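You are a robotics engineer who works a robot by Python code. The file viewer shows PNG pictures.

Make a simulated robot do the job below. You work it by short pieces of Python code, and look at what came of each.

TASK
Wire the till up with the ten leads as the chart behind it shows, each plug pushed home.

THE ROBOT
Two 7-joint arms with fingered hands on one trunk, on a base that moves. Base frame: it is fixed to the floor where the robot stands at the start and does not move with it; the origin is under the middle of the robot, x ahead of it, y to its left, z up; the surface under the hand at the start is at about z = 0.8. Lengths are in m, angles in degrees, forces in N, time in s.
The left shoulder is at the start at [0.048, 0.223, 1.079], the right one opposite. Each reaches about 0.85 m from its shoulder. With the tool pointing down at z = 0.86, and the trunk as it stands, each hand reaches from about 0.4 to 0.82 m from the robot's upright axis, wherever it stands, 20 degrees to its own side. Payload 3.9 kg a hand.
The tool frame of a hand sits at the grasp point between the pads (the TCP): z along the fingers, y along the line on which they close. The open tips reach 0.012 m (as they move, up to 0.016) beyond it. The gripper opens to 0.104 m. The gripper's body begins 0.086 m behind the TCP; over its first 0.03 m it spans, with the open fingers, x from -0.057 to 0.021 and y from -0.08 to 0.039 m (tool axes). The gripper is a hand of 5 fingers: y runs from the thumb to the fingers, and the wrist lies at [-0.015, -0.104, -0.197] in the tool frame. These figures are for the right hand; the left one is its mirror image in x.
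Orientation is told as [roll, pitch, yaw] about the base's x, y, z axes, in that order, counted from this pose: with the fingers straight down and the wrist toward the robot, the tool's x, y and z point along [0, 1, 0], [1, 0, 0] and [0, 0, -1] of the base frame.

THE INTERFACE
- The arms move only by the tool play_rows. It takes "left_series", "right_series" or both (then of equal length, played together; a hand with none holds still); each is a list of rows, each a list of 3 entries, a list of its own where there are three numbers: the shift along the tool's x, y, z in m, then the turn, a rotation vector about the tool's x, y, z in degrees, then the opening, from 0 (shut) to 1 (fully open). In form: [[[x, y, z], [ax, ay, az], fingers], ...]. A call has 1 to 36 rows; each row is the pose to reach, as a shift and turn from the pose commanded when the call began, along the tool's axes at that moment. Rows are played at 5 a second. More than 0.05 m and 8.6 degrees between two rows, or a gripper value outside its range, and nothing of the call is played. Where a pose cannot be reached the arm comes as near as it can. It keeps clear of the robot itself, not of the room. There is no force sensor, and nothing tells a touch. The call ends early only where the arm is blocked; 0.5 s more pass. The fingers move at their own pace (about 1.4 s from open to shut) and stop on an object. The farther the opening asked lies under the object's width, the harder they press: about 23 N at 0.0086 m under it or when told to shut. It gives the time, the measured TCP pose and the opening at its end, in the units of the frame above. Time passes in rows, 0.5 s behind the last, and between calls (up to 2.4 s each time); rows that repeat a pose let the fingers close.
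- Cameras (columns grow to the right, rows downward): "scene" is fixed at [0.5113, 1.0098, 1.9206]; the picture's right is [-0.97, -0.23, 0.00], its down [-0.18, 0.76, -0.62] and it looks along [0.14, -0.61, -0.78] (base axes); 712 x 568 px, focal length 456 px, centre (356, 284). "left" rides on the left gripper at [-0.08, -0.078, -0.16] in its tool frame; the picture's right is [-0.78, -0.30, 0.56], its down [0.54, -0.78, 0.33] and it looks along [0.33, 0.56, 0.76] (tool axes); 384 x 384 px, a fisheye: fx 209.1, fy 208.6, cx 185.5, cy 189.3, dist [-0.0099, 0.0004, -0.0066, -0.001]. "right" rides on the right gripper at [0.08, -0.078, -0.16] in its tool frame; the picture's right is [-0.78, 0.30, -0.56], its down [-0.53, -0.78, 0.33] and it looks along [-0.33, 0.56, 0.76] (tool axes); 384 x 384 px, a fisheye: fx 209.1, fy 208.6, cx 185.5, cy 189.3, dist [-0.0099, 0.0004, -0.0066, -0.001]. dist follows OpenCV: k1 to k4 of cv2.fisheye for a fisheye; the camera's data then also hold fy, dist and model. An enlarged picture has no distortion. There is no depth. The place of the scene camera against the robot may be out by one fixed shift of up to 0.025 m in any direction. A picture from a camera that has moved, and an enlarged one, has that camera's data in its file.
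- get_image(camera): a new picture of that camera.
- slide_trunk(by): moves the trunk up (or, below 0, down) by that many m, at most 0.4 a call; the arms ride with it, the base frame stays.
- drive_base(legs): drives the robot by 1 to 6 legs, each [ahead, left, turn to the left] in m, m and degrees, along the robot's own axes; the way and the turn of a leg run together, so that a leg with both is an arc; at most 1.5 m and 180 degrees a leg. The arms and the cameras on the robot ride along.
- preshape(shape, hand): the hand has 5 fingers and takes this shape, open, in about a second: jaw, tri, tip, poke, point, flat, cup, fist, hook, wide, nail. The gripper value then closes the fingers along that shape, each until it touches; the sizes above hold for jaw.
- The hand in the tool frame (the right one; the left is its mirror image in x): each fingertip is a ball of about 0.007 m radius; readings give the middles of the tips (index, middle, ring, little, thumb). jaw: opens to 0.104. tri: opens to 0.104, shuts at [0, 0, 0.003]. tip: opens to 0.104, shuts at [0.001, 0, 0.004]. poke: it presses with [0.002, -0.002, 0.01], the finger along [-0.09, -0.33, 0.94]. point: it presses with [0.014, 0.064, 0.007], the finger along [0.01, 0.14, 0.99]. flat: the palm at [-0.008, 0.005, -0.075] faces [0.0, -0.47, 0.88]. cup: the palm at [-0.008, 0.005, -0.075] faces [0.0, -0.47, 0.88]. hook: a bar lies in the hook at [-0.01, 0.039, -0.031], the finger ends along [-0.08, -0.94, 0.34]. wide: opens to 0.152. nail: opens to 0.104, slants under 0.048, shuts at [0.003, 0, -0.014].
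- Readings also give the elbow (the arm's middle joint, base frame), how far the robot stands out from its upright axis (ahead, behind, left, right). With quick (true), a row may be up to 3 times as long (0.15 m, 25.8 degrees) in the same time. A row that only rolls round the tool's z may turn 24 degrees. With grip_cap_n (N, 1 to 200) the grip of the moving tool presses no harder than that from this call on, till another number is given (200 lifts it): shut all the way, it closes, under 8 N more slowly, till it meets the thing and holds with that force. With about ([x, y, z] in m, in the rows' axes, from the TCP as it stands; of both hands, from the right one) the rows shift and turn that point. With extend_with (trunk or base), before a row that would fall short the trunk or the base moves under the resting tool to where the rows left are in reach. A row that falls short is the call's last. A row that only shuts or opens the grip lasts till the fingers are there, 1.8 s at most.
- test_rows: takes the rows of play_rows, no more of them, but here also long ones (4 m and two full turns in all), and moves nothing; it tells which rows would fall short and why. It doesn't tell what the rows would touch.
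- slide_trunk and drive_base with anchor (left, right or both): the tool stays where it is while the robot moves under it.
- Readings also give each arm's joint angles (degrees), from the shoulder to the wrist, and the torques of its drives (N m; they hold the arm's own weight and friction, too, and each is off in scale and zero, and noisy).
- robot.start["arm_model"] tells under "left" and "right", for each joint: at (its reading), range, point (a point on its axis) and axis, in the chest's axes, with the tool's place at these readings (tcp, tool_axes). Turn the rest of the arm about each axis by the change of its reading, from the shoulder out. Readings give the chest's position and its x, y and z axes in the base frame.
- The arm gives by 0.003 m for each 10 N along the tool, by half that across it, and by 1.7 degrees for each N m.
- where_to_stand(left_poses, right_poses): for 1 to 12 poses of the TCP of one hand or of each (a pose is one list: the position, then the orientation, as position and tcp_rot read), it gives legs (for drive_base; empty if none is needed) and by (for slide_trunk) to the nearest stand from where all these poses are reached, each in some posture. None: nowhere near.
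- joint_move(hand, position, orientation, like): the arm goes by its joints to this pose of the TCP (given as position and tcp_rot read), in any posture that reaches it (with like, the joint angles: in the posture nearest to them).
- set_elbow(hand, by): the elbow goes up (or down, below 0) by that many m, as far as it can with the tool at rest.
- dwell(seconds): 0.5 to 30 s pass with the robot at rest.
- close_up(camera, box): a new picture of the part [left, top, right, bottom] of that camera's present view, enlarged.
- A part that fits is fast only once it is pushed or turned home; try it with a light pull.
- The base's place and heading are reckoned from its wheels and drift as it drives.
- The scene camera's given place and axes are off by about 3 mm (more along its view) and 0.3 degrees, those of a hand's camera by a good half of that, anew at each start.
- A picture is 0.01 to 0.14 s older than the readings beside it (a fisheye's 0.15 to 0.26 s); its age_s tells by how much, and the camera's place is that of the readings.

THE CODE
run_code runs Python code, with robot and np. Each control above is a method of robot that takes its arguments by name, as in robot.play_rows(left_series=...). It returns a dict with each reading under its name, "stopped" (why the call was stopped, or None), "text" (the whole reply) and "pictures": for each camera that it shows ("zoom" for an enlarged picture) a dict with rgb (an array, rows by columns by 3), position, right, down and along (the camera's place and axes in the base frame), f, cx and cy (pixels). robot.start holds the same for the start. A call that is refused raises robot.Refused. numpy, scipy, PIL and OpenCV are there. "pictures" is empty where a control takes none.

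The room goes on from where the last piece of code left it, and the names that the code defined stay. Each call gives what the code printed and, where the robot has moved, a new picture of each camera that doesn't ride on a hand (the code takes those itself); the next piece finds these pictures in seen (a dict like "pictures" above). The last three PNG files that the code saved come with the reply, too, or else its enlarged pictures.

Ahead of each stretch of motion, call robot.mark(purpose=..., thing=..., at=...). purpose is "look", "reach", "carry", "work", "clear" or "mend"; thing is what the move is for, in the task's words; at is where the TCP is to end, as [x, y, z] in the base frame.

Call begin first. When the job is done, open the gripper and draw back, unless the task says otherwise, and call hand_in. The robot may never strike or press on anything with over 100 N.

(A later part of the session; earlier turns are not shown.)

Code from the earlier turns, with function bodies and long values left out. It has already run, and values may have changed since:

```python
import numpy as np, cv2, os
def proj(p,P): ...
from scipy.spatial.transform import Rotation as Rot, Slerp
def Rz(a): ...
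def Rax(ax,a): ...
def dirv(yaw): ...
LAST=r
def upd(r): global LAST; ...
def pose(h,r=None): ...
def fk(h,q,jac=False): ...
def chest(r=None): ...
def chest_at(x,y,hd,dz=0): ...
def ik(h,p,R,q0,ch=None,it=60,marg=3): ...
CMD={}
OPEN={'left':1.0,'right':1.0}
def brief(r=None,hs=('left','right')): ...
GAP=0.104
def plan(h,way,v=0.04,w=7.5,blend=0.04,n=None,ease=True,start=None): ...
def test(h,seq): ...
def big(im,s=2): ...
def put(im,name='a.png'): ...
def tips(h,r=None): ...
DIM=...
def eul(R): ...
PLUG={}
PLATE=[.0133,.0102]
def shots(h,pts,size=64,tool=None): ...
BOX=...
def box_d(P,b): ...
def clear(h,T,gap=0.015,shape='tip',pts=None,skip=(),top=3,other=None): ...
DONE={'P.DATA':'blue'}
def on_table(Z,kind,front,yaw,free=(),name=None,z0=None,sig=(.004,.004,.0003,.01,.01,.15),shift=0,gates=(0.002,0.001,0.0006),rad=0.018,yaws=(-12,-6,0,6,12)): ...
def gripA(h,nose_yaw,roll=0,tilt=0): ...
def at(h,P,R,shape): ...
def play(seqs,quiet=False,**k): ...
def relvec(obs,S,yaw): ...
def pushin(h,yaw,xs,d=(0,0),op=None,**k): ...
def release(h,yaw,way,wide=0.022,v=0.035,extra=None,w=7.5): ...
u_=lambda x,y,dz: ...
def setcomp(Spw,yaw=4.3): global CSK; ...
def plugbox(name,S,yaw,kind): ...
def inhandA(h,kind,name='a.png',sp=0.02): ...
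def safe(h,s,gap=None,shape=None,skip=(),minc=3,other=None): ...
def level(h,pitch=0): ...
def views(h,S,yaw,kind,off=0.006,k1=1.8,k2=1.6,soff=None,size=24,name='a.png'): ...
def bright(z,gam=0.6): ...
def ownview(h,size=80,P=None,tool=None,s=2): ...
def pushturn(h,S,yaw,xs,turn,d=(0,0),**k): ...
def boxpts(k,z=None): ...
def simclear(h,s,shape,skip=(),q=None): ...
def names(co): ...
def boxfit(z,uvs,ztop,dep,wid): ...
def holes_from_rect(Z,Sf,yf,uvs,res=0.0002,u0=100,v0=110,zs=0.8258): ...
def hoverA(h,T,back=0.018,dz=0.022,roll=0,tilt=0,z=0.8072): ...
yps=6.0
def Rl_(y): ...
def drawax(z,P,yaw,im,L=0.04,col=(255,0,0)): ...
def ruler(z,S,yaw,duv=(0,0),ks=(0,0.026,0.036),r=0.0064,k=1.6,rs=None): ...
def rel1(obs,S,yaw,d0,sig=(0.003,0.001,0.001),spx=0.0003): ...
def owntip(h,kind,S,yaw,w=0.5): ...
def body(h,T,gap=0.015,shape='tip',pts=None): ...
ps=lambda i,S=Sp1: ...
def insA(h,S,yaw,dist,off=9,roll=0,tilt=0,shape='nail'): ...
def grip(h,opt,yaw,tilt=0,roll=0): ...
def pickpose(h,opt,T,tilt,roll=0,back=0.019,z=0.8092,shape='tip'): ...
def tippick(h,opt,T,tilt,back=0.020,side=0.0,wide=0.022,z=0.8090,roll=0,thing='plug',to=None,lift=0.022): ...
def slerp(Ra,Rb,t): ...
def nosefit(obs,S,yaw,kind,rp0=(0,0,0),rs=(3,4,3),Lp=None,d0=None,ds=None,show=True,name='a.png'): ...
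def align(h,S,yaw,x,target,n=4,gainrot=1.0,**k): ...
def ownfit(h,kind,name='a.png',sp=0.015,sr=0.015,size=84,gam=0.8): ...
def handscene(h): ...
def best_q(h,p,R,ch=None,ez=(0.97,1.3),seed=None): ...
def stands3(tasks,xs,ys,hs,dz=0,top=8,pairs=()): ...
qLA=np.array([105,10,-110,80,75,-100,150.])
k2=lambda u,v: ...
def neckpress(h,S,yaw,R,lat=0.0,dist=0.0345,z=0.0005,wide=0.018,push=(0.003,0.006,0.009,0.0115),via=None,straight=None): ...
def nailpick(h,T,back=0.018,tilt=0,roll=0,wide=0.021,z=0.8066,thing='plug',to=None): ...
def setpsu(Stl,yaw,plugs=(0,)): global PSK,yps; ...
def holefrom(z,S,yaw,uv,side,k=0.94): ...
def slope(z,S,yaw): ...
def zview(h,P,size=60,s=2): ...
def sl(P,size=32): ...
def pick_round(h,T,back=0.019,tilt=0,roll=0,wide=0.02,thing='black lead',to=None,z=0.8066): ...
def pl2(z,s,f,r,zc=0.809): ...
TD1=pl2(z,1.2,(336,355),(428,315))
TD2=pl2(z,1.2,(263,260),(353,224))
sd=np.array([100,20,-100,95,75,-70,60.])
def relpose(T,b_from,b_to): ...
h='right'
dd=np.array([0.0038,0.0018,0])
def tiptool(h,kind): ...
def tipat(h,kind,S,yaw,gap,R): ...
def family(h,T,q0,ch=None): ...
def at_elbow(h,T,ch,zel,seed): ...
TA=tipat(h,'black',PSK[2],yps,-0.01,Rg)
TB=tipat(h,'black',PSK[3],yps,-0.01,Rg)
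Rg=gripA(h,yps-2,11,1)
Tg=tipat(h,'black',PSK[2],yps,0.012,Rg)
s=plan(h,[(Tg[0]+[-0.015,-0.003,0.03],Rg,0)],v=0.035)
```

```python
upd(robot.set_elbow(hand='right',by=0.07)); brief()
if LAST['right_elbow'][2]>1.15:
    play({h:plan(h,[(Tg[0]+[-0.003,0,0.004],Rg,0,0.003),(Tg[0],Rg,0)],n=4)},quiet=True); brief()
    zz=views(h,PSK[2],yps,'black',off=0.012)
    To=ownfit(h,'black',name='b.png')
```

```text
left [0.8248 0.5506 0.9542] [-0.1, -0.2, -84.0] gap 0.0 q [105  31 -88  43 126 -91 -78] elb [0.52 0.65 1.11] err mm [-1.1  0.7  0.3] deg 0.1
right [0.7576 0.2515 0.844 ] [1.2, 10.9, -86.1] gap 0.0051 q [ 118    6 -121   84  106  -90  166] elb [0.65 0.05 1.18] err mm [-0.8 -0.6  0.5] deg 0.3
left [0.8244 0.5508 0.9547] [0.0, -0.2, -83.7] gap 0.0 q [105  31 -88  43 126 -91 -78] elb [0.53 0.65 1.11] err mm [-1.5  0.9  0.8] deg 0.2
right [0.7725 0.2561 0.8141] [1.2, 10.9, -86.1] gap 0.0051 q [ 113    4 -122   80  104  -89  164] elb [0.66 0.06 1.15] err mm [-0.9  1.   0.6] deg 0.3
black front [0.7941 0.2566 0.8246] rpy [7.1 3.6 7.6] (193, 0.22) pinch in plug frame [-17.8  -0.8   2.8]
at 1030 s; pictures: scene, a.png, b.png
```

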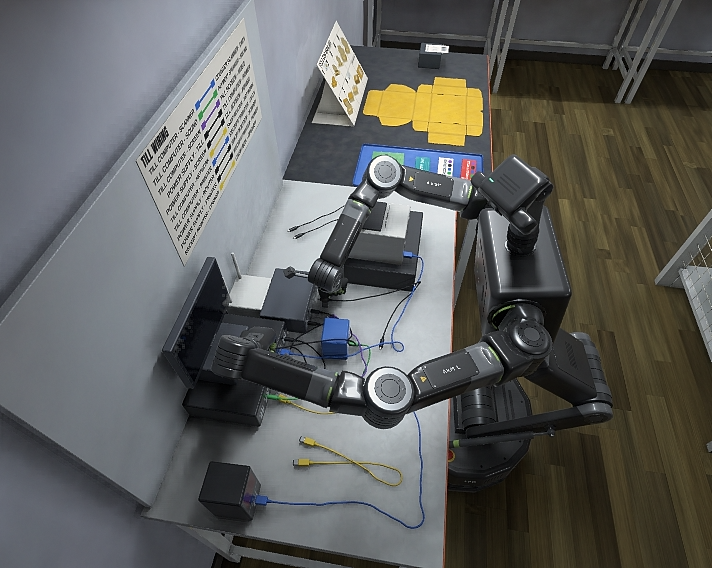

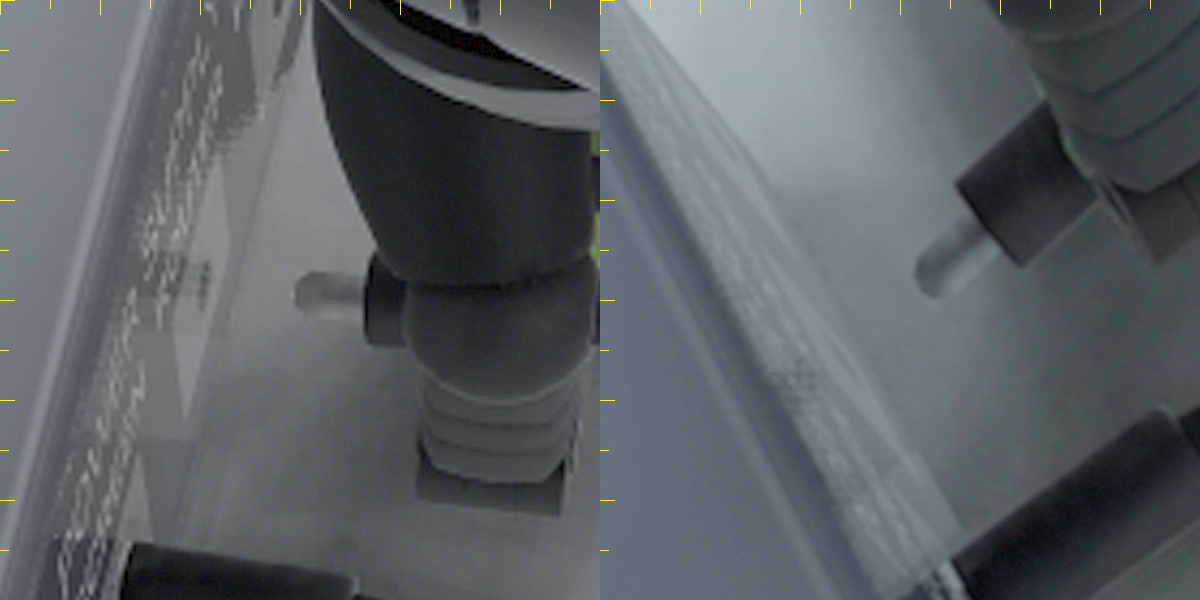

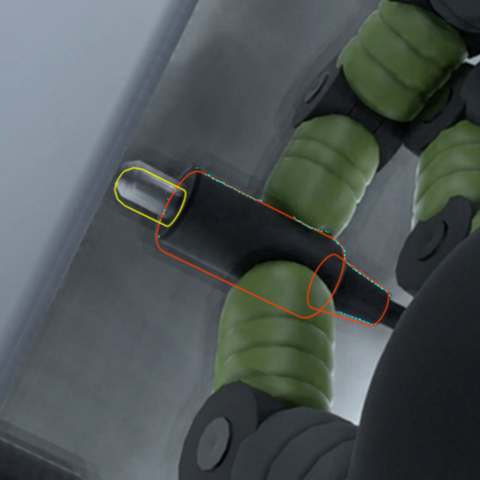

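```python
d=relvec([(zz[0],(205,284),(294,293)),(zz[1],(254,376),(320,289))],PSK[2],yps)
zo=zview(h,PSK[2]-dirv(yps)*0.012,size=70,s=2); put(np.clip((zo['rgb']/255.)**0.6*290,0,255),'b.png')
for z_ in zz:
    o=[]
    for pit in (-4,0,4):
        ax=Rot.from_euler('xyz',[0,pit,yps],degrees=True).as_matrix()[:,0]; P=PSK[2]+Rz(yps)@d
        a,b=proj(z_,P),proj(z_,P-ax*0.02); o.append(round(np.degrees(np.arctan2(*(b-a)[[1,0]])),1))
    ax=dirv(yps+4); a,b=proj(z_,P),proj(z_,P-ax*0.02); print(o,'yaw+4',round(np.degrees(np.arctan2(*(b-a)[[1,0]])),1))
print(np.degrees(np.arctan2(100-180,1045-955)),np.degrees(np.arctan2(200-267,1100-1025)))
```

```text
tip-hole (in,left,up) mm [-11.8   5.1   7.2] res [-0.18 -0.08  0.17 -0.05]
[np.float64(8.4), np.float64(6.1), np.float64(3.7)] yaw+4 2.8
[np.float64(-36.6), np.float64(-39.7), np.float64(-42.8)] yaw+4 -42.2
-41.6335393365702 -41.775477393480095
at 1030 s; pictures: b.png
```

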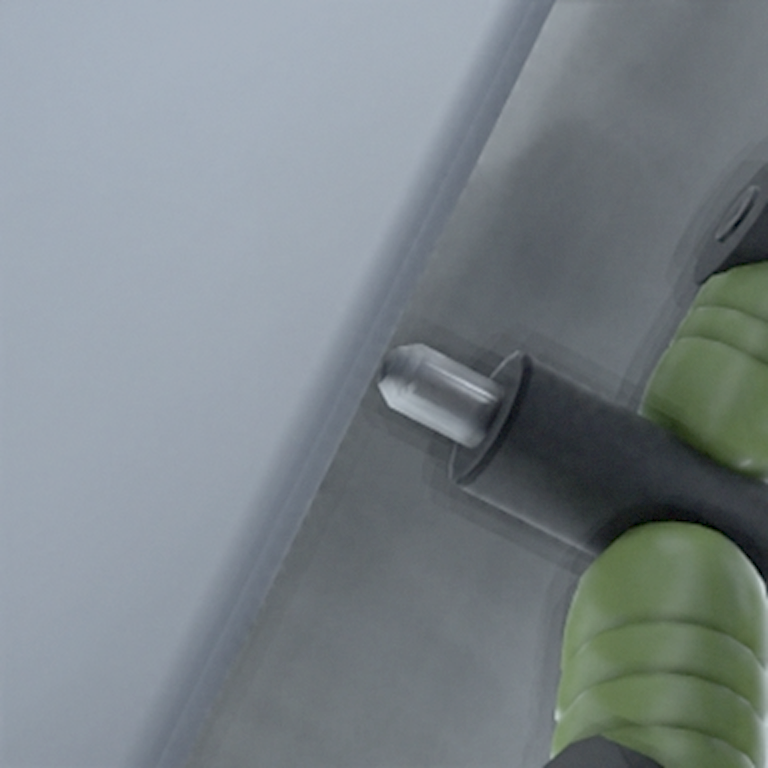

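```python
print(np.round(owntip(h,'black',PSK[2],yps)*1000,1),np.round(tips(h)[[0,4]],4),zz[0]['position'],zz[1]['position'])
def plate_pts(S,yaw): return np.array([S+dirv(yaw+90)*a*PLATE[0]+[0,0,b*PLATE[1]] for a,b in ((1,1),(1,-1),(-1,-1),(-1,1))])
def bigview(z,P,w=0.13,n=900,k=1.6):
    sc=w/n*z['f']/np.linalg.norm(P-z['position']); uv=proj(z,P)
    M_=np.array([[sc,0,uv[0]-n/2*sc],[0,sc,uv[1]-n/2*sc]])
    im=cv2.warpAffine(z['rgb'],M_,(n,n),flags=cv2.INTER_CUBIC|cv2.WARP_INVERSE_MAP)
    z2=dict(z); z2.update(rgb=(255*(np.clip(im/255.*k*0.6,0,1))**0.6).astype(np.uint8),f=z['f']/sc,cx=(z['cx']-M_[0,2])/sc,cy=(z['cy']-M_[1,2])/sc); z2.pop('fy',None); return z2
P=(PSK[1]+PSK[2])/2-dirv(yps)*0.015
zl=bigview(shots('left',[P],size=64,tool=pose('left'))[0],P,k=2.0); im=zl['rgb'].copy()
for i in range(4): cv2.polylines(im,[np.round(proj(zl,plate_pts(PSK[i],yps))*8).astype(np.int32)],True,(255,255,0),1,cv2.LINE_AA,3)
for i,g_ in ((1,0),(2,0.0215)):
    for kk in (0,0.026):
        C_=np.array([PSK[i]-dirv(yps)*(kk+g_)+dirv(yps+90)*0.0064*np.cos(a)+np.array([0,0,0.0064*np.sin(a)]) for a in np.linspace(0,6.283,32)])
        cv2.polylines(im,[np.round(proj(zl,C_)*8).astype(np.int32)],True,(255,0,0),1,cv2.LINE_AA,3)
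put(im,'a.png')
```

```text
[-13.6   1.   -2. ] [[0.7771 0.2447 0.8259]
 [0.7746 0.2637 0.8321]] [0.5072 1.0248 1.9206] [0.7352 0.6213 1.1179]
at 1030 s; pictures: a.png
```

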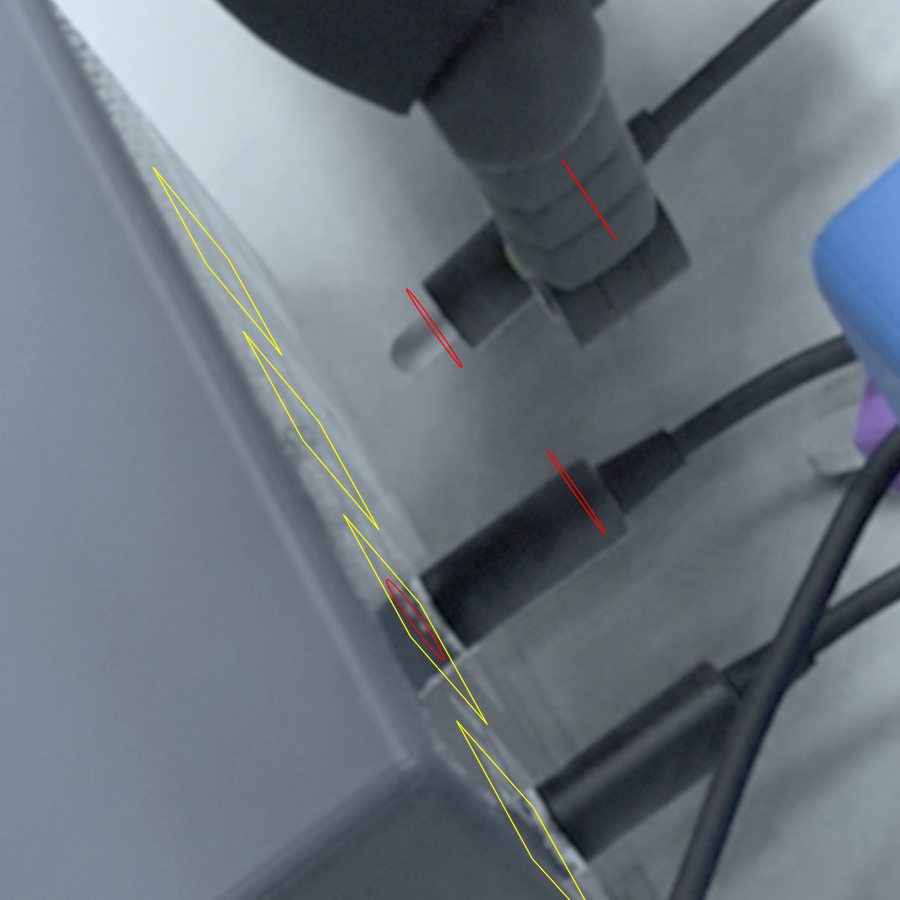

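```python
def overlay(zv,Ss,yaw,ks=(0,0.026),r=0.0064,col=(255,0,0)):
    im=zv['rgb'].copy()
    for S_ in Ss:
        for kk in ks:
            C_=np.array([S_-dirv(yaw)*kk+dirv(yaw+90)*r*np.cos(a)+np.array([0,0,r*np.sin(a)]) for a in np.linspace(0,6.283,32)])
            cv2.polylines(im,[np.round(proj(zv,C_)*8).astype(np.int32)],True,col,1,cv2.LINE_AA,3)
        cv2.polylines(im,[np.round(proj(zv,np.array([S_,S_-dirv(yaw)*0.045]))*8).astype(np.int32)],False,(255,255,0),1,cv2.LINE_AA,3)
    return im
P=(PSK[1]+PSK[2])/2-dirv(yps)*0.02
zo=bigview(shots(h,[P],size=110,tool=pose(h))[0],P,w=0.09,k=2.6); put(overlay(zo,PSK[1:3],yps),'a.png')
zs_=bigview(sl(P,36),P,w=0.09,k=2.0); put(overlay(zs_,PSK[1:3],yps),'b.png')
zl=bigview(shots('left',[P],size=48,tool=pose('left'))[0],P,w=0.09,k=2.4); put(overlay(zl,PSK[1:3],yps),'c.png')
```

```text
at 1030 s; pictures: a.png, b.png, c.png
```

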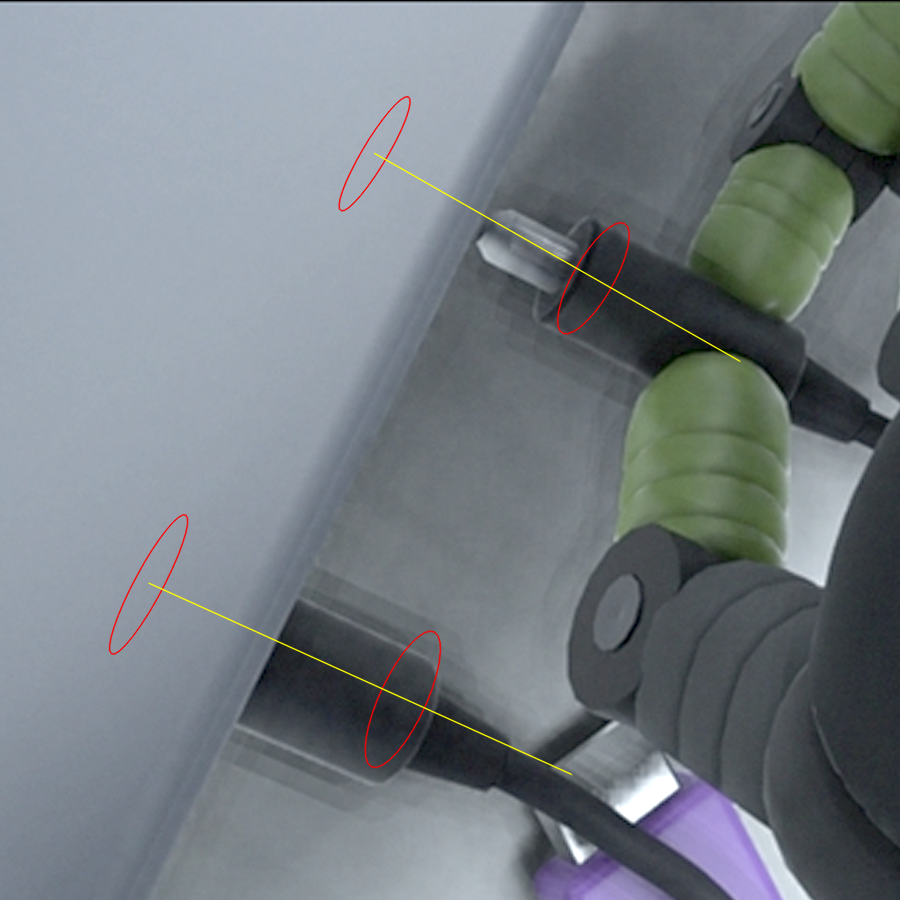

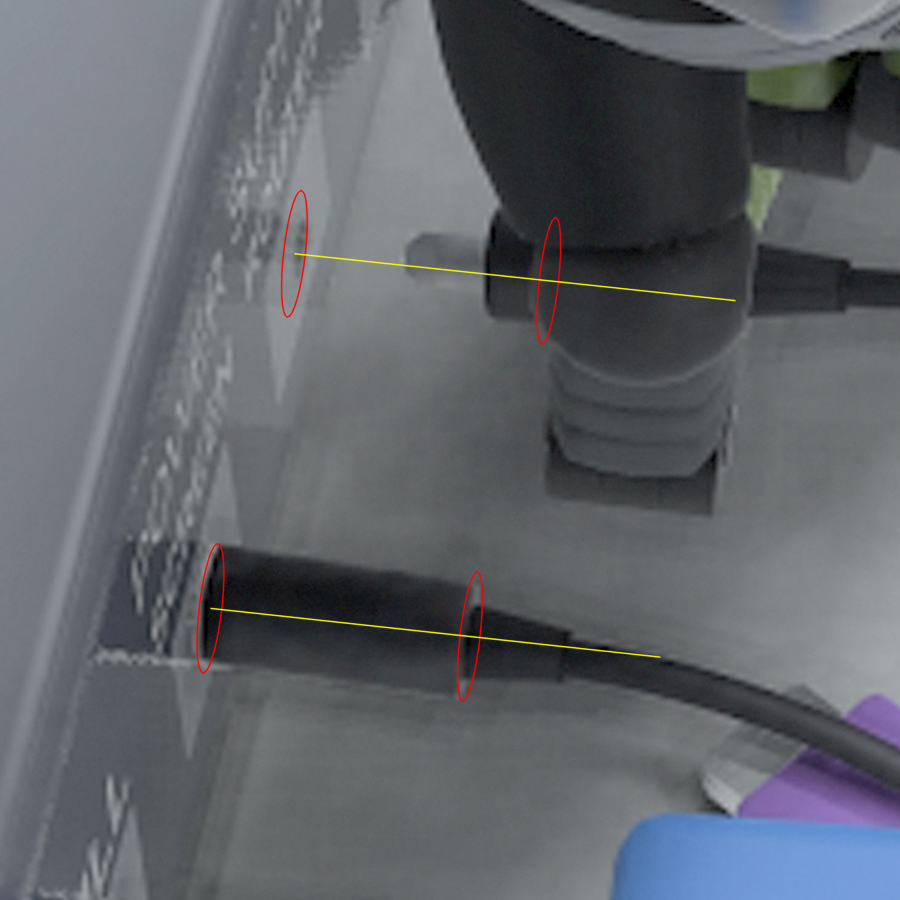

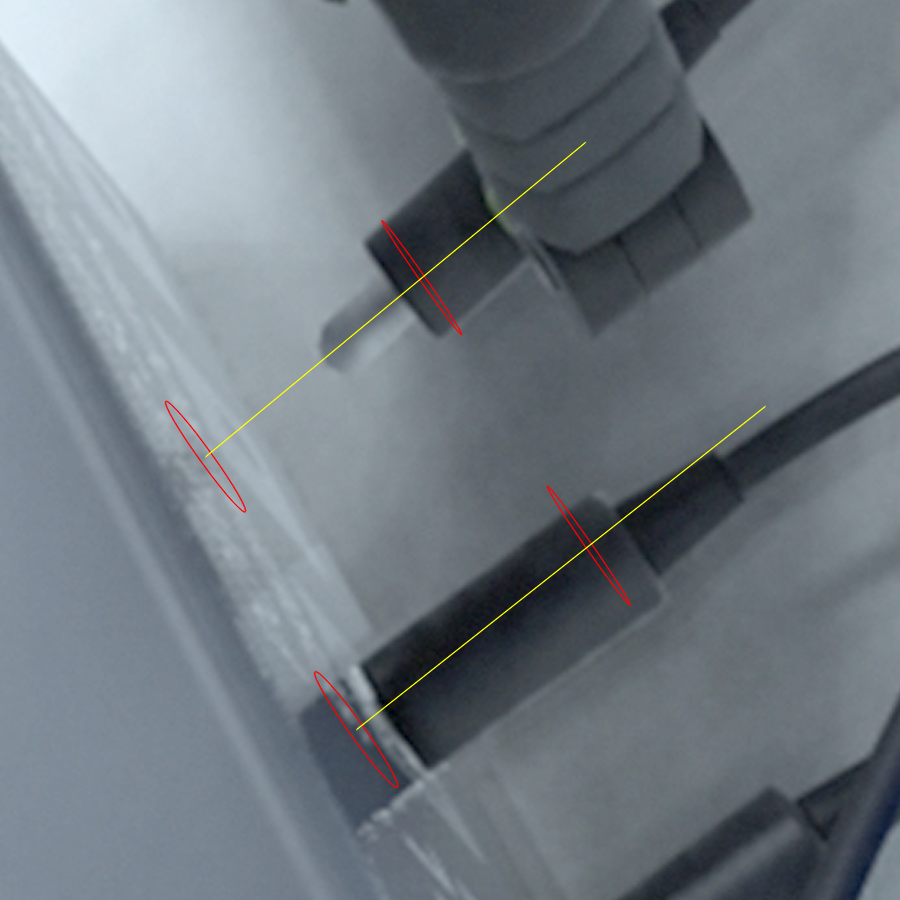

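```python
def shiftturn(h,d,yaw,tip,turn=0,pitch=0,n=3,**k):
    p,R=CMD[h]; pa=pose(h)[0]; D=Rz(turn)@Rax(dirv(yaw+90),pitch)
    return play({h:plan(h,[(p+(tip+D@(pa-tip)-pa)+Rz(yaw)@np.array(d,float),D@R,OPEN[h])],n=n)},quiet=True,**k)
robot.mark(purpose='work',thing='black plug into PSU ROUTER',at=[float(x) for x in CMD[h][0]+dirv(yps)*0.021])
shiftturn(h,[0.0085,0.0004,-0.001],yps,PSK[2]-dirv(yps)*0.0115,turn=-5); brief()
P=(PSK[1]+PSK[2])/2-dirv(yps)*0.015
zs_=bigview(sl(P,36),P,w=0.09,k=2.0); put(overlay(zs_,PSK[1:3],yps,ks=(0,)),'b.png')
zl=bigview(shots('left',[P],size=48,tool=pose('left'))[0],P,w=0.09,k=2.4); put(overlay(zl,PSK[1:3],yps,ks=(0,)),'c.png')
```

```text
left [0.8245 0.5507 0.9546] [0.0, -0.2, -83.9] gap 0.0 q [105  31 -88  43 126 -91 -78] elb [0.53 0.65 1.11] err mm [-1.4  0.8  0.7] deg 0.1
right [0.7805 0.2605 0.8134] [0.9, 11.1, -91.2] gap 0.0051 q [ 112    3 -122   75  106  -90  166] elb [0.66 0.06 1.15] err mm [-1.3  1.4  0.9] deg 0.2
at 1031 s; pictures: scene, b.png, c.png
```

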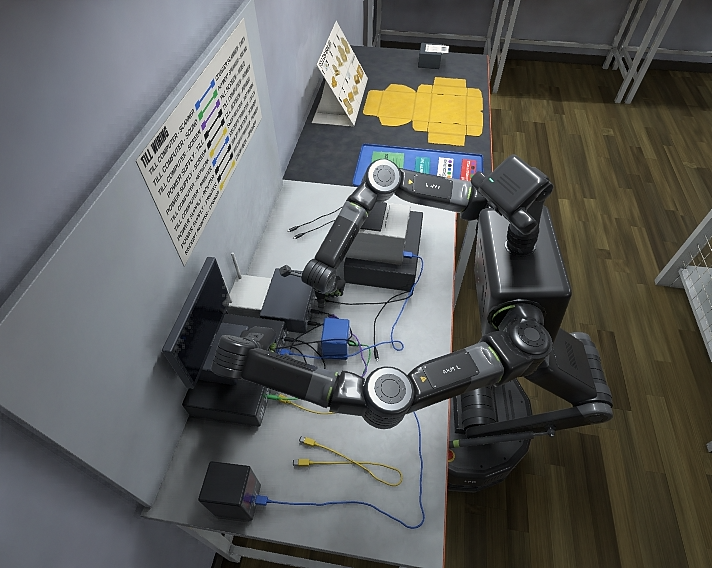

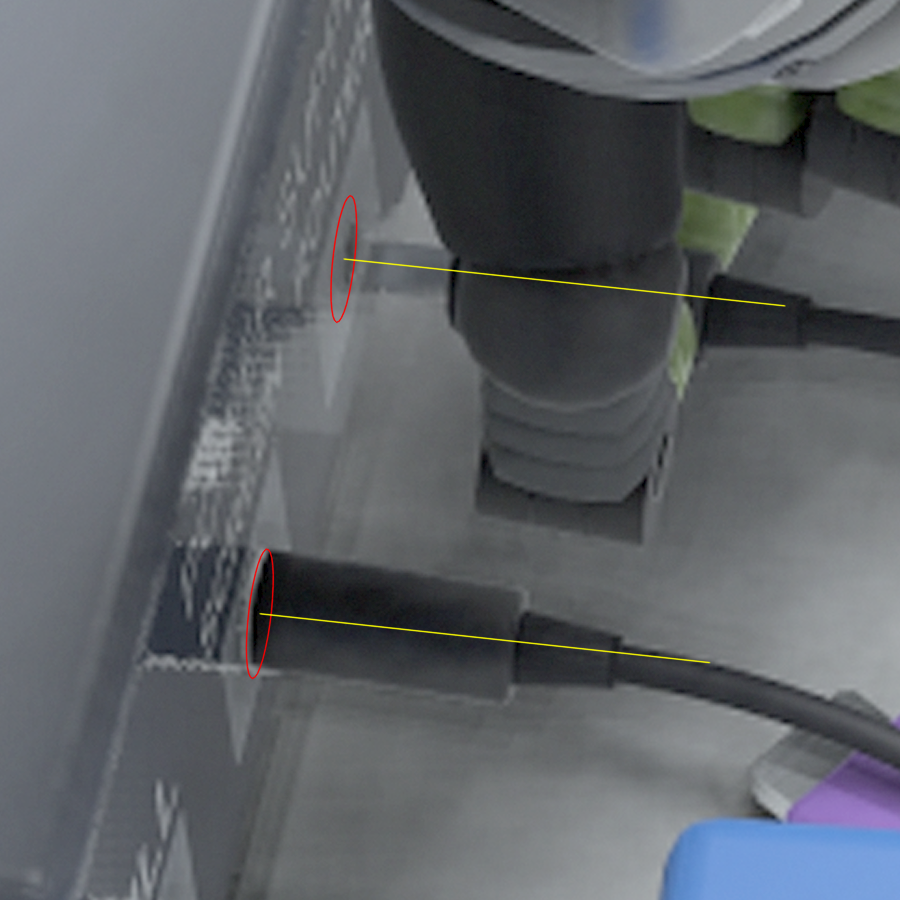

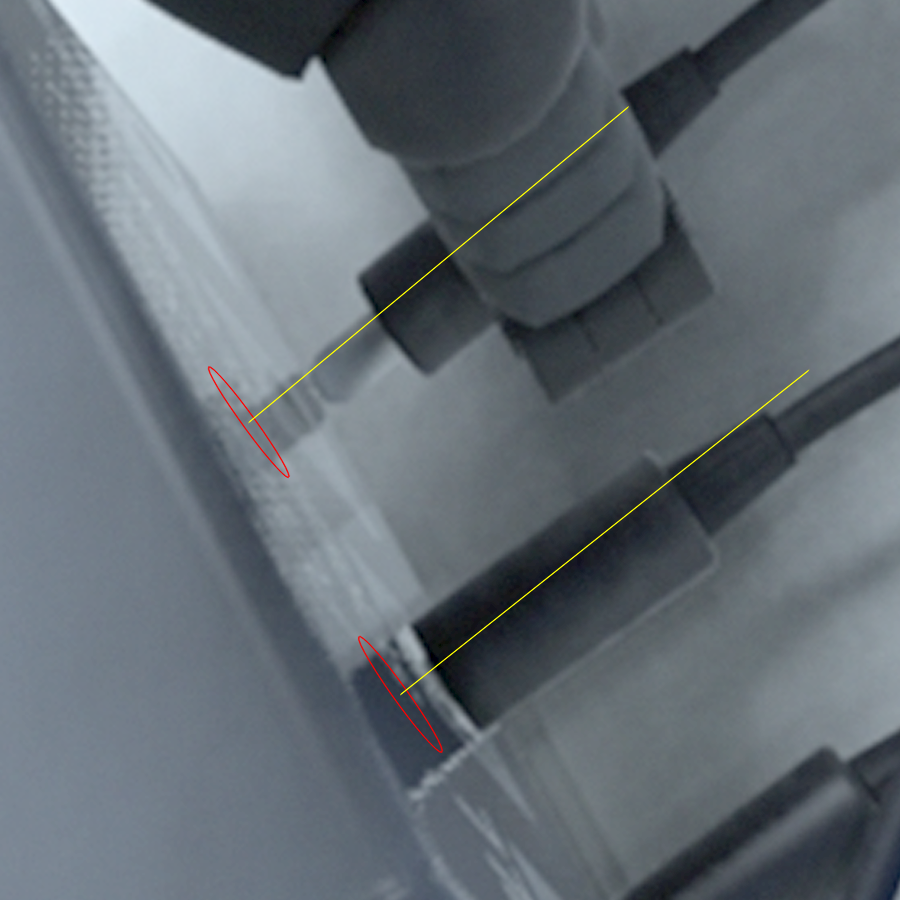

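```python
pushin(h,yps,[0.003,0.006,0.009,0.012],d=(-0.0006,0.0002)); brief()
def two(P,Ss,yaw,ob='left',w=0.09,ks=(0,)):
    zs_=bigview(sl(P,36),P,w=w,n=600,k=2.0); zl=bigview(shots(ob,[P],size=48,tool=pose(ob))[0],P,w=w,n=600,k=2.4)
    put(np.hstack([overlay(zs_,Ss,yaw,ks=ks),overlay(zl,Ss,yaw,ks=ks)]),'a.png'); return zs_,zl
zz=two(P,[],yps)
```

```text
force [ 9.4  1.4 -1. ] moved mm [ 8.4 -1.7 -1.4] lag mm [-4.8  0.3 -0.7] tips [0.0041, 0.0092, -0.0137] [0.0024, -0.0106, -0.0156]
left [0.8233 0.5487 0.9553] [0.0, -0.2, -83.9] gap 0.0 q [105  31 -88  43 126 -91 -78] elb [0.53 0.65 1.11] err mm [-2.6 -1.2  1.4] deg 0.1
right [0.789  0.2596 0.812 ] [0.7, 11.0, -91.3] gap 0.0051 q [ 111    2 -122   72  106  -91  163] elb [0.66 0.07 1.14] err mm [-4.8 -0.1 -0.7] deg 0.3
at 1033 s; pictures: scene, a.png
```

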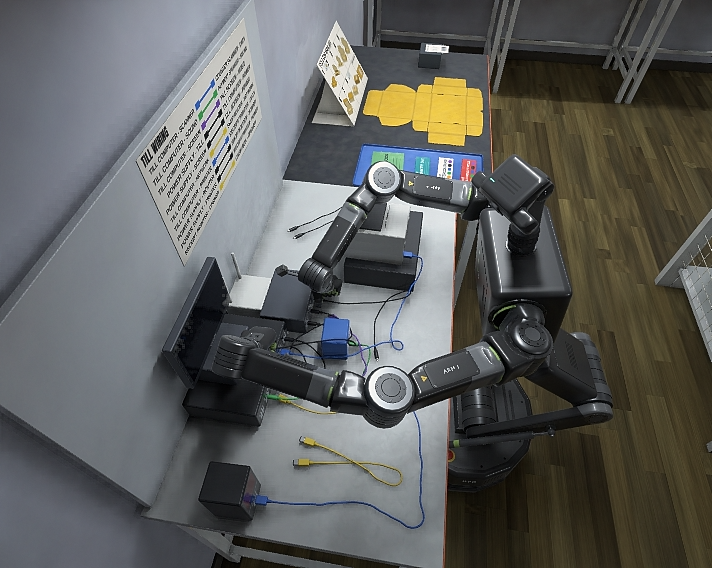

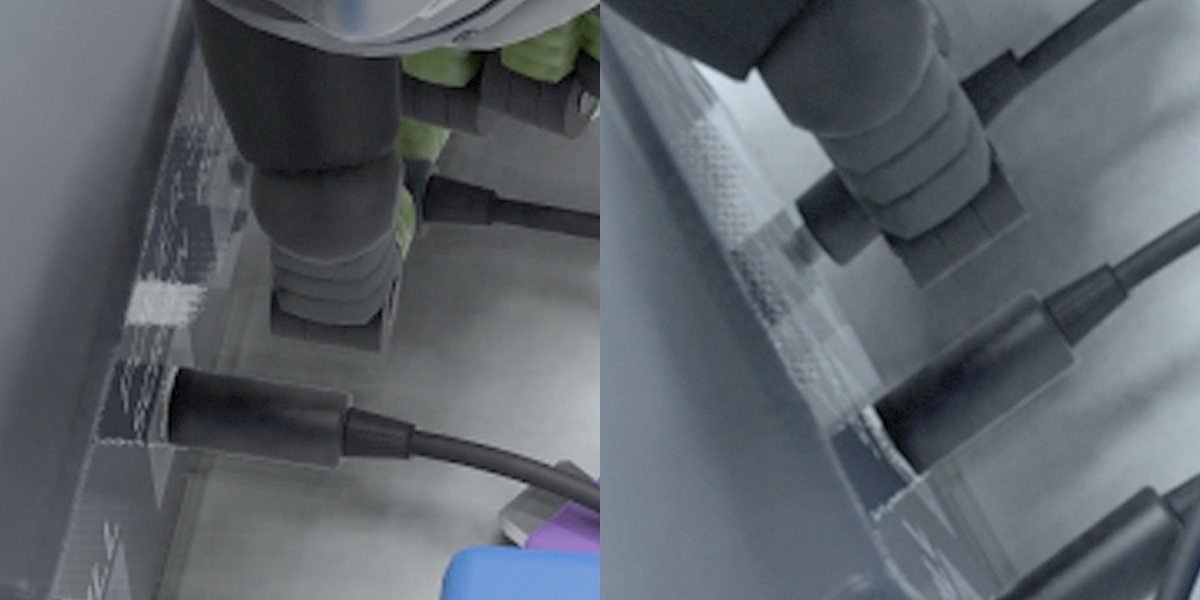

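```python
pushturn(h,PSK[2],yps,[0.002,0.004,0.006,0.008],-2); brief()
zz=two(P,[],yps)
```

```text
force [5.8 2.5 1. ] moved mm [ 5.3 -0.8  0.2] lag mm [-7.6 -1.4 -0.5] tips [0.0041, 0.0092, -0.0137] [0.0, -0.0108, -0.0159]
left [0.8233 0.5486 0.9552] [0.0, -0.2, -83.9] gap 0.0 q [104  31 -88  43 126 -91 -79] elb [0.53 0.64 1.11] err mm [-2.6 -1.3  1.3] deg 0.1
right [0.7944 0.2593 0.8122] [0.9, 10.8, -93.2] gap 0.0052 q [ 110    2 -122   69  106  -92  164] elb [0.66 0.07 1.14] err mm [-7.4 -2.2 -0.5] deg 0.3
at 1034 s; pictures: scene, a.png
```

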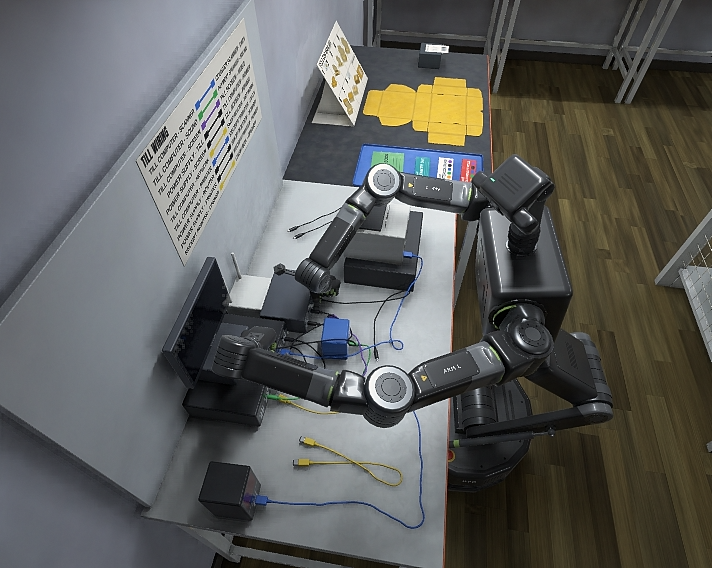

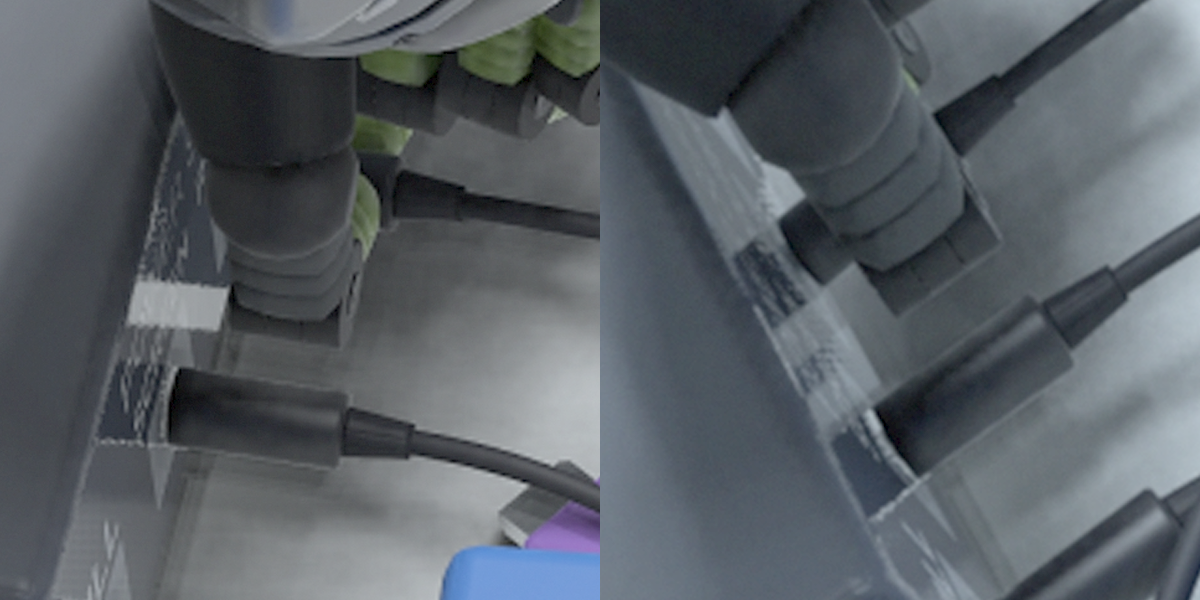

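```python
pushturn(h,PSK[2],yps,[0.0015,0.003],-0.5)
zz=two(P,[],yps)
plugbox('ps2',PSK[2],yps,'black')
TD1=(TD1[0]+dd,TD1[1]); TD2=(TD2[0]+dd,TD2[1])
for T_ in (TD1,TD2):
    Tp=hoverA(h,T_,0.019,0,0,2); print(clear(h,Tp,0.02,'nail',top=4)); 
    for ze in (1.08,1.12,1.16):
        a=at_elbow(h,Tp,chest(),ze,sd); print(ze,np.round(a[0]),round(a[1]),np.round(a[2],2))
```

```text
force [2.1 0.7 0. ] moved mm [2.7 1.5 0.3] lag mm [-7.9 -0.1 -0.2] tips [0.0031, 0.0089, -0.0129] [-0.0005, -0.0104, -0.0165]
[(-0.8, 'table', 'index'), (52.3, 'printer', 'wrist'), (97.5, 'wall', 'index'), (98.4, 'cash', 'wrist')]
1.08 [ 100.   40. -111.   77.   58.  -74.  102.] -13 [ 0.64 -0.14  1.08]
1.12 [ 110.   36. -128.   77.   67.  -66.  107.] -4 [ 0.64 -0.12  1.12]
1.16 [ 118.   29. -145.   77.   78.  -56.  110.] 11 [ 0.64 -0.09  1.16]
[(-0.8, 'table', 'index'), (72.1, 'wall', 'index'), (81.1, 'printer', 'wrist'), (119.9, 'cash', 'wrist')]
1.08 [ 100.   38. -112.   67.   61.  -70.   97.] 5 [ 0.64 -0.13  1.08]
1.12 [ 110.   33. -132.   67.   73.  -61.  101.] 9 [ 0.65 -0.11  1.12]
1.16 [ 117.   24. -153.   67.   89.  -49.  104.] 19 [ 0.65 -0.07  1.16]
at 1034 s; pictures: scene, a.png
```

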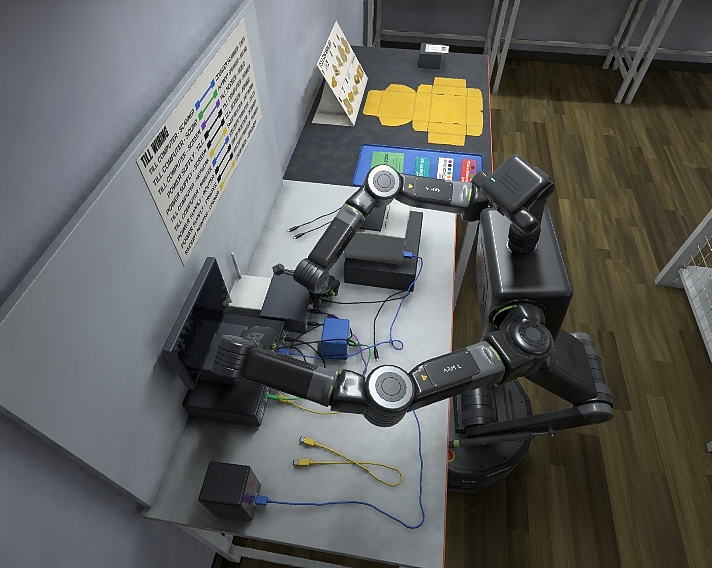

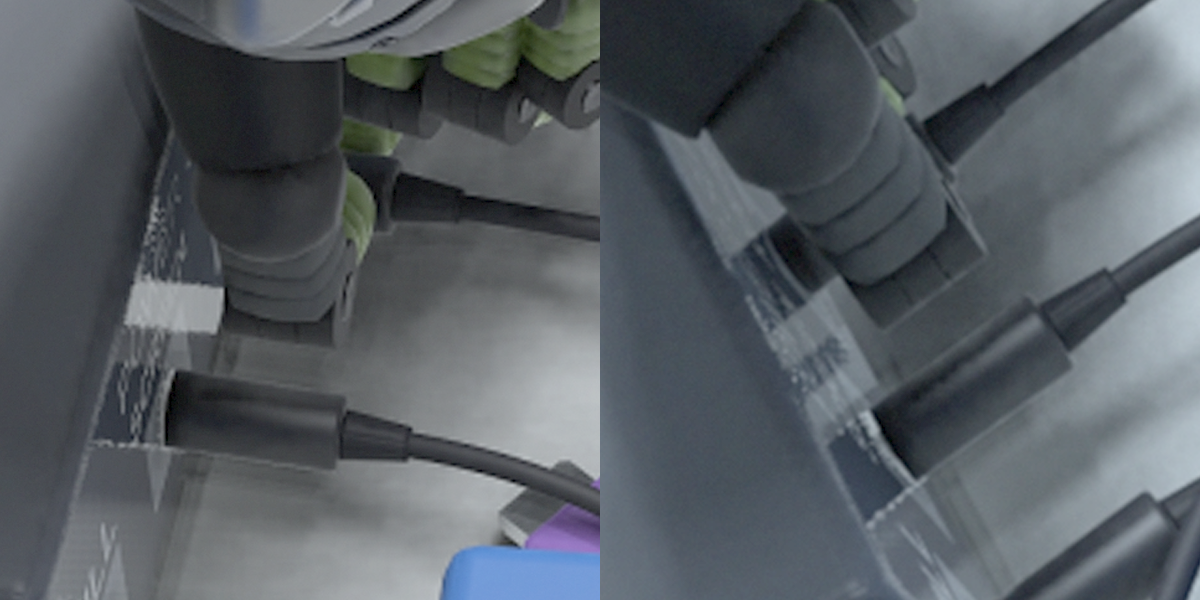

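```python
Tp=hoverA(h,TD1,0.019,0,2,1); Rg=gripA(h,yps-8,11,1); TB=at(h,PSK[3]-dirv(yps)*0.014,Rg,'nail')
for hd in (0,10,20):
  for x in (0.22,0.25,0.28):
    for y in (0.04,0.1,0.16):
        ch=chest_at(x,y,hd,0); o=[at_elbow(h,Tp,ch,1.09,sd),at_elbow(h,Tp,ch,1.13,sd),at_elbow(h,TB,ch,1.14,qLA)]
        print(hd,x,y,[None if a is None else (np.round(a[0][[1,2,3,6]]).astype(int).tolist(),round(a[1])) for a in o])
```

```text
0 0.22 0.04 [None, None, None]
0 0.22 0.1 [([-11, -157, 29, 84], -19), ([-11, -157, 29, 84], -19), None]
0 0.22 0.16 [([3, -132, 40, 88], -17), ([-4, -157, 40, 86], -7), ([-30, -157, 21, 133], 8)]
0 0.25 0.04 [([-12, -139, 35, 95], -16), ([-17, -157, 35, 93], -11), None]
0 0.25 0.1 [([2, -123, 48, 98], -13), ([-7, -151, 48, 97], 0), None]
0 0.25 0.16 [([12, -119, 55, 97], -14), ([5, -141, 55, 98], 0), ([-28, -155, 42, 140], 46)]
0 0.28 0.04 [([-2, -120, 51, 105], 0), ([-10, -144, 51, 105], 4), None]
0 0.28 0.1 [([8, -116, 61, 105], 0), ([3, -134, 61, 107], 5), ([-33, -144, 33, 146], 13)]
0 0.28 0.16 [([17, -114, 67, 103], -4), ([12, -131, 67, 106], 4), ([-18, -130, 55, 154], 41)]
10 0.22 0.04 [([5, -128, 43, 99], -11), ([-4, -157, 43, 97], -3), None]
10 0.22 0.1 [([16, -120, 53, 100], -10), ([9, -144, 53, 101], 0), ([-25, -157, 24, 139], 8)]
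10 0.22 0.16 [([25, -118, 60, 98], -13), ([19, -139, 60, 100], 0), ([-10, -139, 50, 149], 39)]
10 0.25 0.04 [([11, -118, 57, 107], 5), ([5, -139, 57, 108], 8), None]
10 0.25 0.1 [([21, -115, 65, 106], 3), ([16, -133, 65, 109], 8), ([-24, -155, 43, 146], 40)]
10 0.25 0.16 [([30, -115, 71, 104], -2), ([25, -132, 71, 107], 6), ([-4, -127, 61, 158], 39)]
10 0.28 0.04 [([16, -114, 68, 113], 19), ([11, -130, 68, 115], 20), ([-33, -157, 27, 147], 6)]
10 0.28 0.1 [([25, -113, 75, 111], 16), ([21, -128, 75, 115], 19), ([-15, -132, 54, 159], 38)]
10 0.28 0.16 [([34, -113, 80, 108], 9), ([30, -128, 80, 112], 14), ([-1, -122, 70, 165], 37)]
20 0.22 0.04 [([25, -117, 62, 108], 8), ([20, -136, 62, 110], 11), ([-20, -157, 23, 143], -3)]
20 0.22 0.1 [([35, -115, 69, 106], 4), ([30, -134, 69, 110], 10), ([-4, -138, 51, 155], 40)]
20 0.22 0.16 [([43, -115, 74, 103], -2), ([38, -134, 74, 107], 6), ([10, -127, 67, 161], 38)]
20 0.25 0.04 [([29, -114, 72, 113], 21), ([25, -131, 72, 116], 23), ([-20, -157, 41, 150], 35)]
20 0.25 0.1 [([39, -114, 79, 111], 17), ([34, -130, 79, 115], 20), ([1, -128, 61, 163], 37)]
20 0.25 0.16 [([47, -114, 83, 108], 8), ([43, -132, 83, 112], 14), ([13, -123, 75, 167], 36)]
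20 0.28 0.04 [([32, -113, 81, 118], 33), ([28, -128, 81, 122], 34), ([-12, -135, 52, 162], 37)]
20 0.28 0.1 [([42, -113, 87, 116], 28), ([38, -128, 87, 120], 30), ([3, -123, 69, 170], 35)]
20 0.28 0.16 [([51, -114, 91, 112], 19), ([46, -130, 91, 116], 23), ([15, -120, 82, 174], 35)]
at 1034 s; pictures: none, as the robot has not moved
```

```python
y1=eul(TD1[1])[2]; BOX['pl_D1']=(tuple((TD1[0]-dirv(y1)*0.027+dirv(y1+90)*0.0064)[:2]),y1,0.027,0.0128,0.80,0.8153)
for roll in (6,8,10,12):
    z0=0.8066+0.0165*np.sin(np.radians(roll))
    Tp=hoverA(h,TD2,0.019,0,roll,2,z=z0); o=[at_elbow(h,Tp,chest(),ze,sd) for ze in (1.07,1.11,1.15)]
    print(roll,clear(h,Tp,0.019,'nail',top=3),[(round(a[1]),np.round(a[0][[2,6]]).tolist()) for a in o])
BOX.pop('pl_D1')
```

```text
6 [(-2.7, 'pl_D1', 'thumb'), (-1.5, 'table', 'index'), (70.6, 'wall', 'index')] [(17, [-106.0, 90.0]), (21, [-126.0, 93.0]), (27, [-149.0, 93.0])]
8 [(-1.5, 'table', 'index'), (-1.0, 'pl_D1', 'thumb'), (67.5, 'wall', 'cam')] [(21, [-105.0, 87.0]), (25, [-126.0, 90.0]), (31, [-149.0, 90.0])]
10 [(-1.5, 'table', 'index'), (0.8, 'pl_D1', 'thumb'), (63.7, 'wall', 'cam')] [(25, [-105.0, 85.0]), (29, [-125.0, 87.0]), (35, [-150.0, 86.0])]
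12 [(-1.5, 'table', 'index'), (2.5, 'pl_D1', 'thumb'), (59.9, 'wall', 'cam')] [(29, [-104.0, 83.0]), (33, [-127.0, 85.0]), (38, [-151.0, 82.0])]
at 1034 s; pictures: none, as the robot has not moved
```

```python
robot.mark(purpose='clear',thing='black plug in PSU ROUTER',at=[0.80,0.22,0.92])
p,R=CMD[h]
s=release(h,yps,[(np.array([0.785,0.245,0.885]),Rz(6)@R,0.015/GAP,0.02),(np.array([0.81,0.20,0.925]),Rz(18)@R,0.019/GAP)],wide=0.014)
print(min(clear(h,x[:2],x[2]*GAP,'nail',top=1,skip=('pl_ps2',))[0] for x in s[2:]),test(h,s)[:40])
play({h:s},quiet=True); brief()
zz=two((PSK[1]+PSK[2])/2-dirv(yps)*0.015,[],yps)
```

```text
(8.7, 'psu', 'thumb') every row is in reach
right fingertips a
left [0.8253 0.5508 0.9541] [0.0, -0.2, -83.8] gap 0.0 q [105  31 -88  43 126 -91 -78] elb [0.53 0.65 1.11] err mm [-0.6  0.9  0.2] deg 0.1
right [0.8087 0.2014 0.9249] [0.9, 11.2, -75.8] gap 0.0184 q [ 125   15 -119   83  104  -95  145] elb [ 0.64 -0.01  1.21] err mm [-1.3  1.4 -0.1] deg 0.2
at 1037 s; pictures: scene, a.png
```

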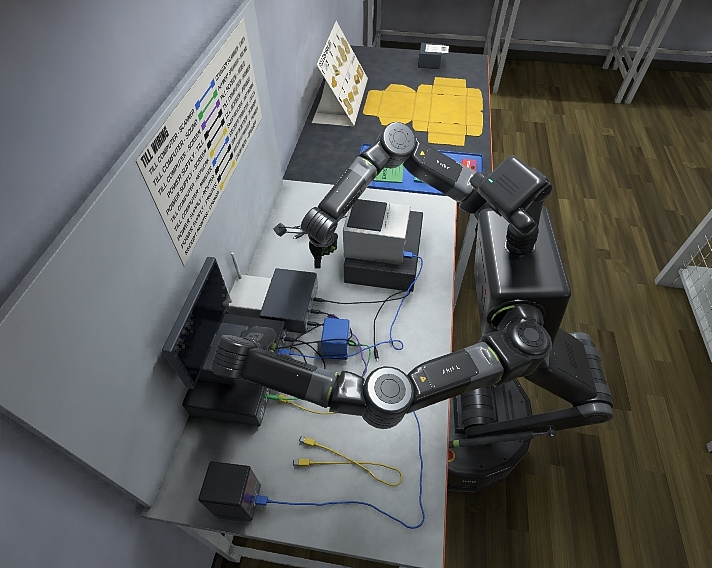

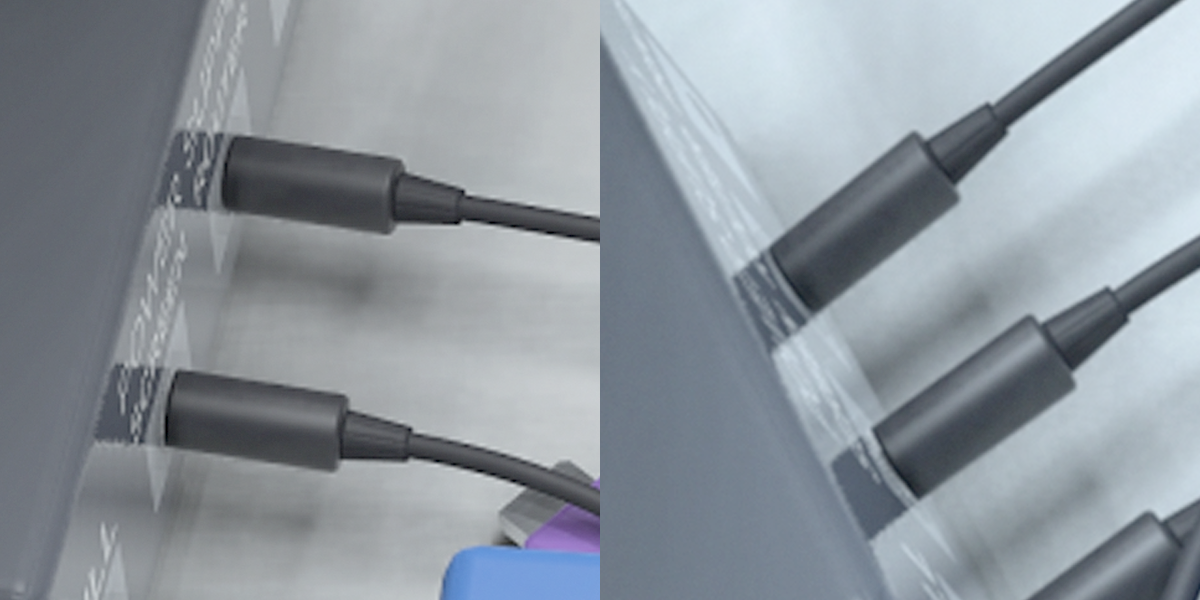

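```python
DONE['PSU.ROUTER']='black'
z0=0.8066+0.0165*np.sin(np.radians(11))
Th=hoverA(h,TD2,0.019,0.03,11,2,z=z0)
robot.mark(purpose='reach',thing='black lead for the printer',at=[float(x) for x in Th[0]-[0,0,0.03]])
p,R=CMD[h]
s=plan(h,[(np.array([0.94,0.02,0.915]),Th[1],0.019/GAP,0.05),(Th[0],Th[1],0.019/GAP)])
if safe(h,s): play({h:s},quiet=True)
brief()
Z=shots(h,[TD2[0]-TD2[1][:,0]*0.012],size=110,tool=pose(h))
T2=on_table(Z,'black',TD2[0],eul(TD2[1])[2],name='a.png',z0=0.8025,rad=0.012)
put(big(Z[0]['rgb'],2),'b.png')
```

```text
right 11 rows; clear (24.2, 'printer', 'palm', 0) q [ 111.   36. -125.   61.   86.  -66.   85.] OK
left [0.8261 0.5493 0.9547] [0.0, -0.1, -83.9] gap 0.0 q [104  31 -88  43 126 -91 -79] elb [0.53 0.64 1.11] err mm [ 0.2 -0.6  0.8] deg 0.1
right [ 0.9678 -0.0317  0.8244] [2.2, 11.2, -46.0] gap 0.0185 q [ 108   37 -120   61   83  -67   85] elb [ 0.64 -0.13  1.12] err mm [-0.6 -0.2 -0.6] deg 0.3
black front [ 0.9893 -0.0152  0.8089] rpy [ 0.  -0.1 45.9] (172, 0.28, array([], dtype=float64)) {}
at 1039 s; pictures: scene, a.png, b.png
```

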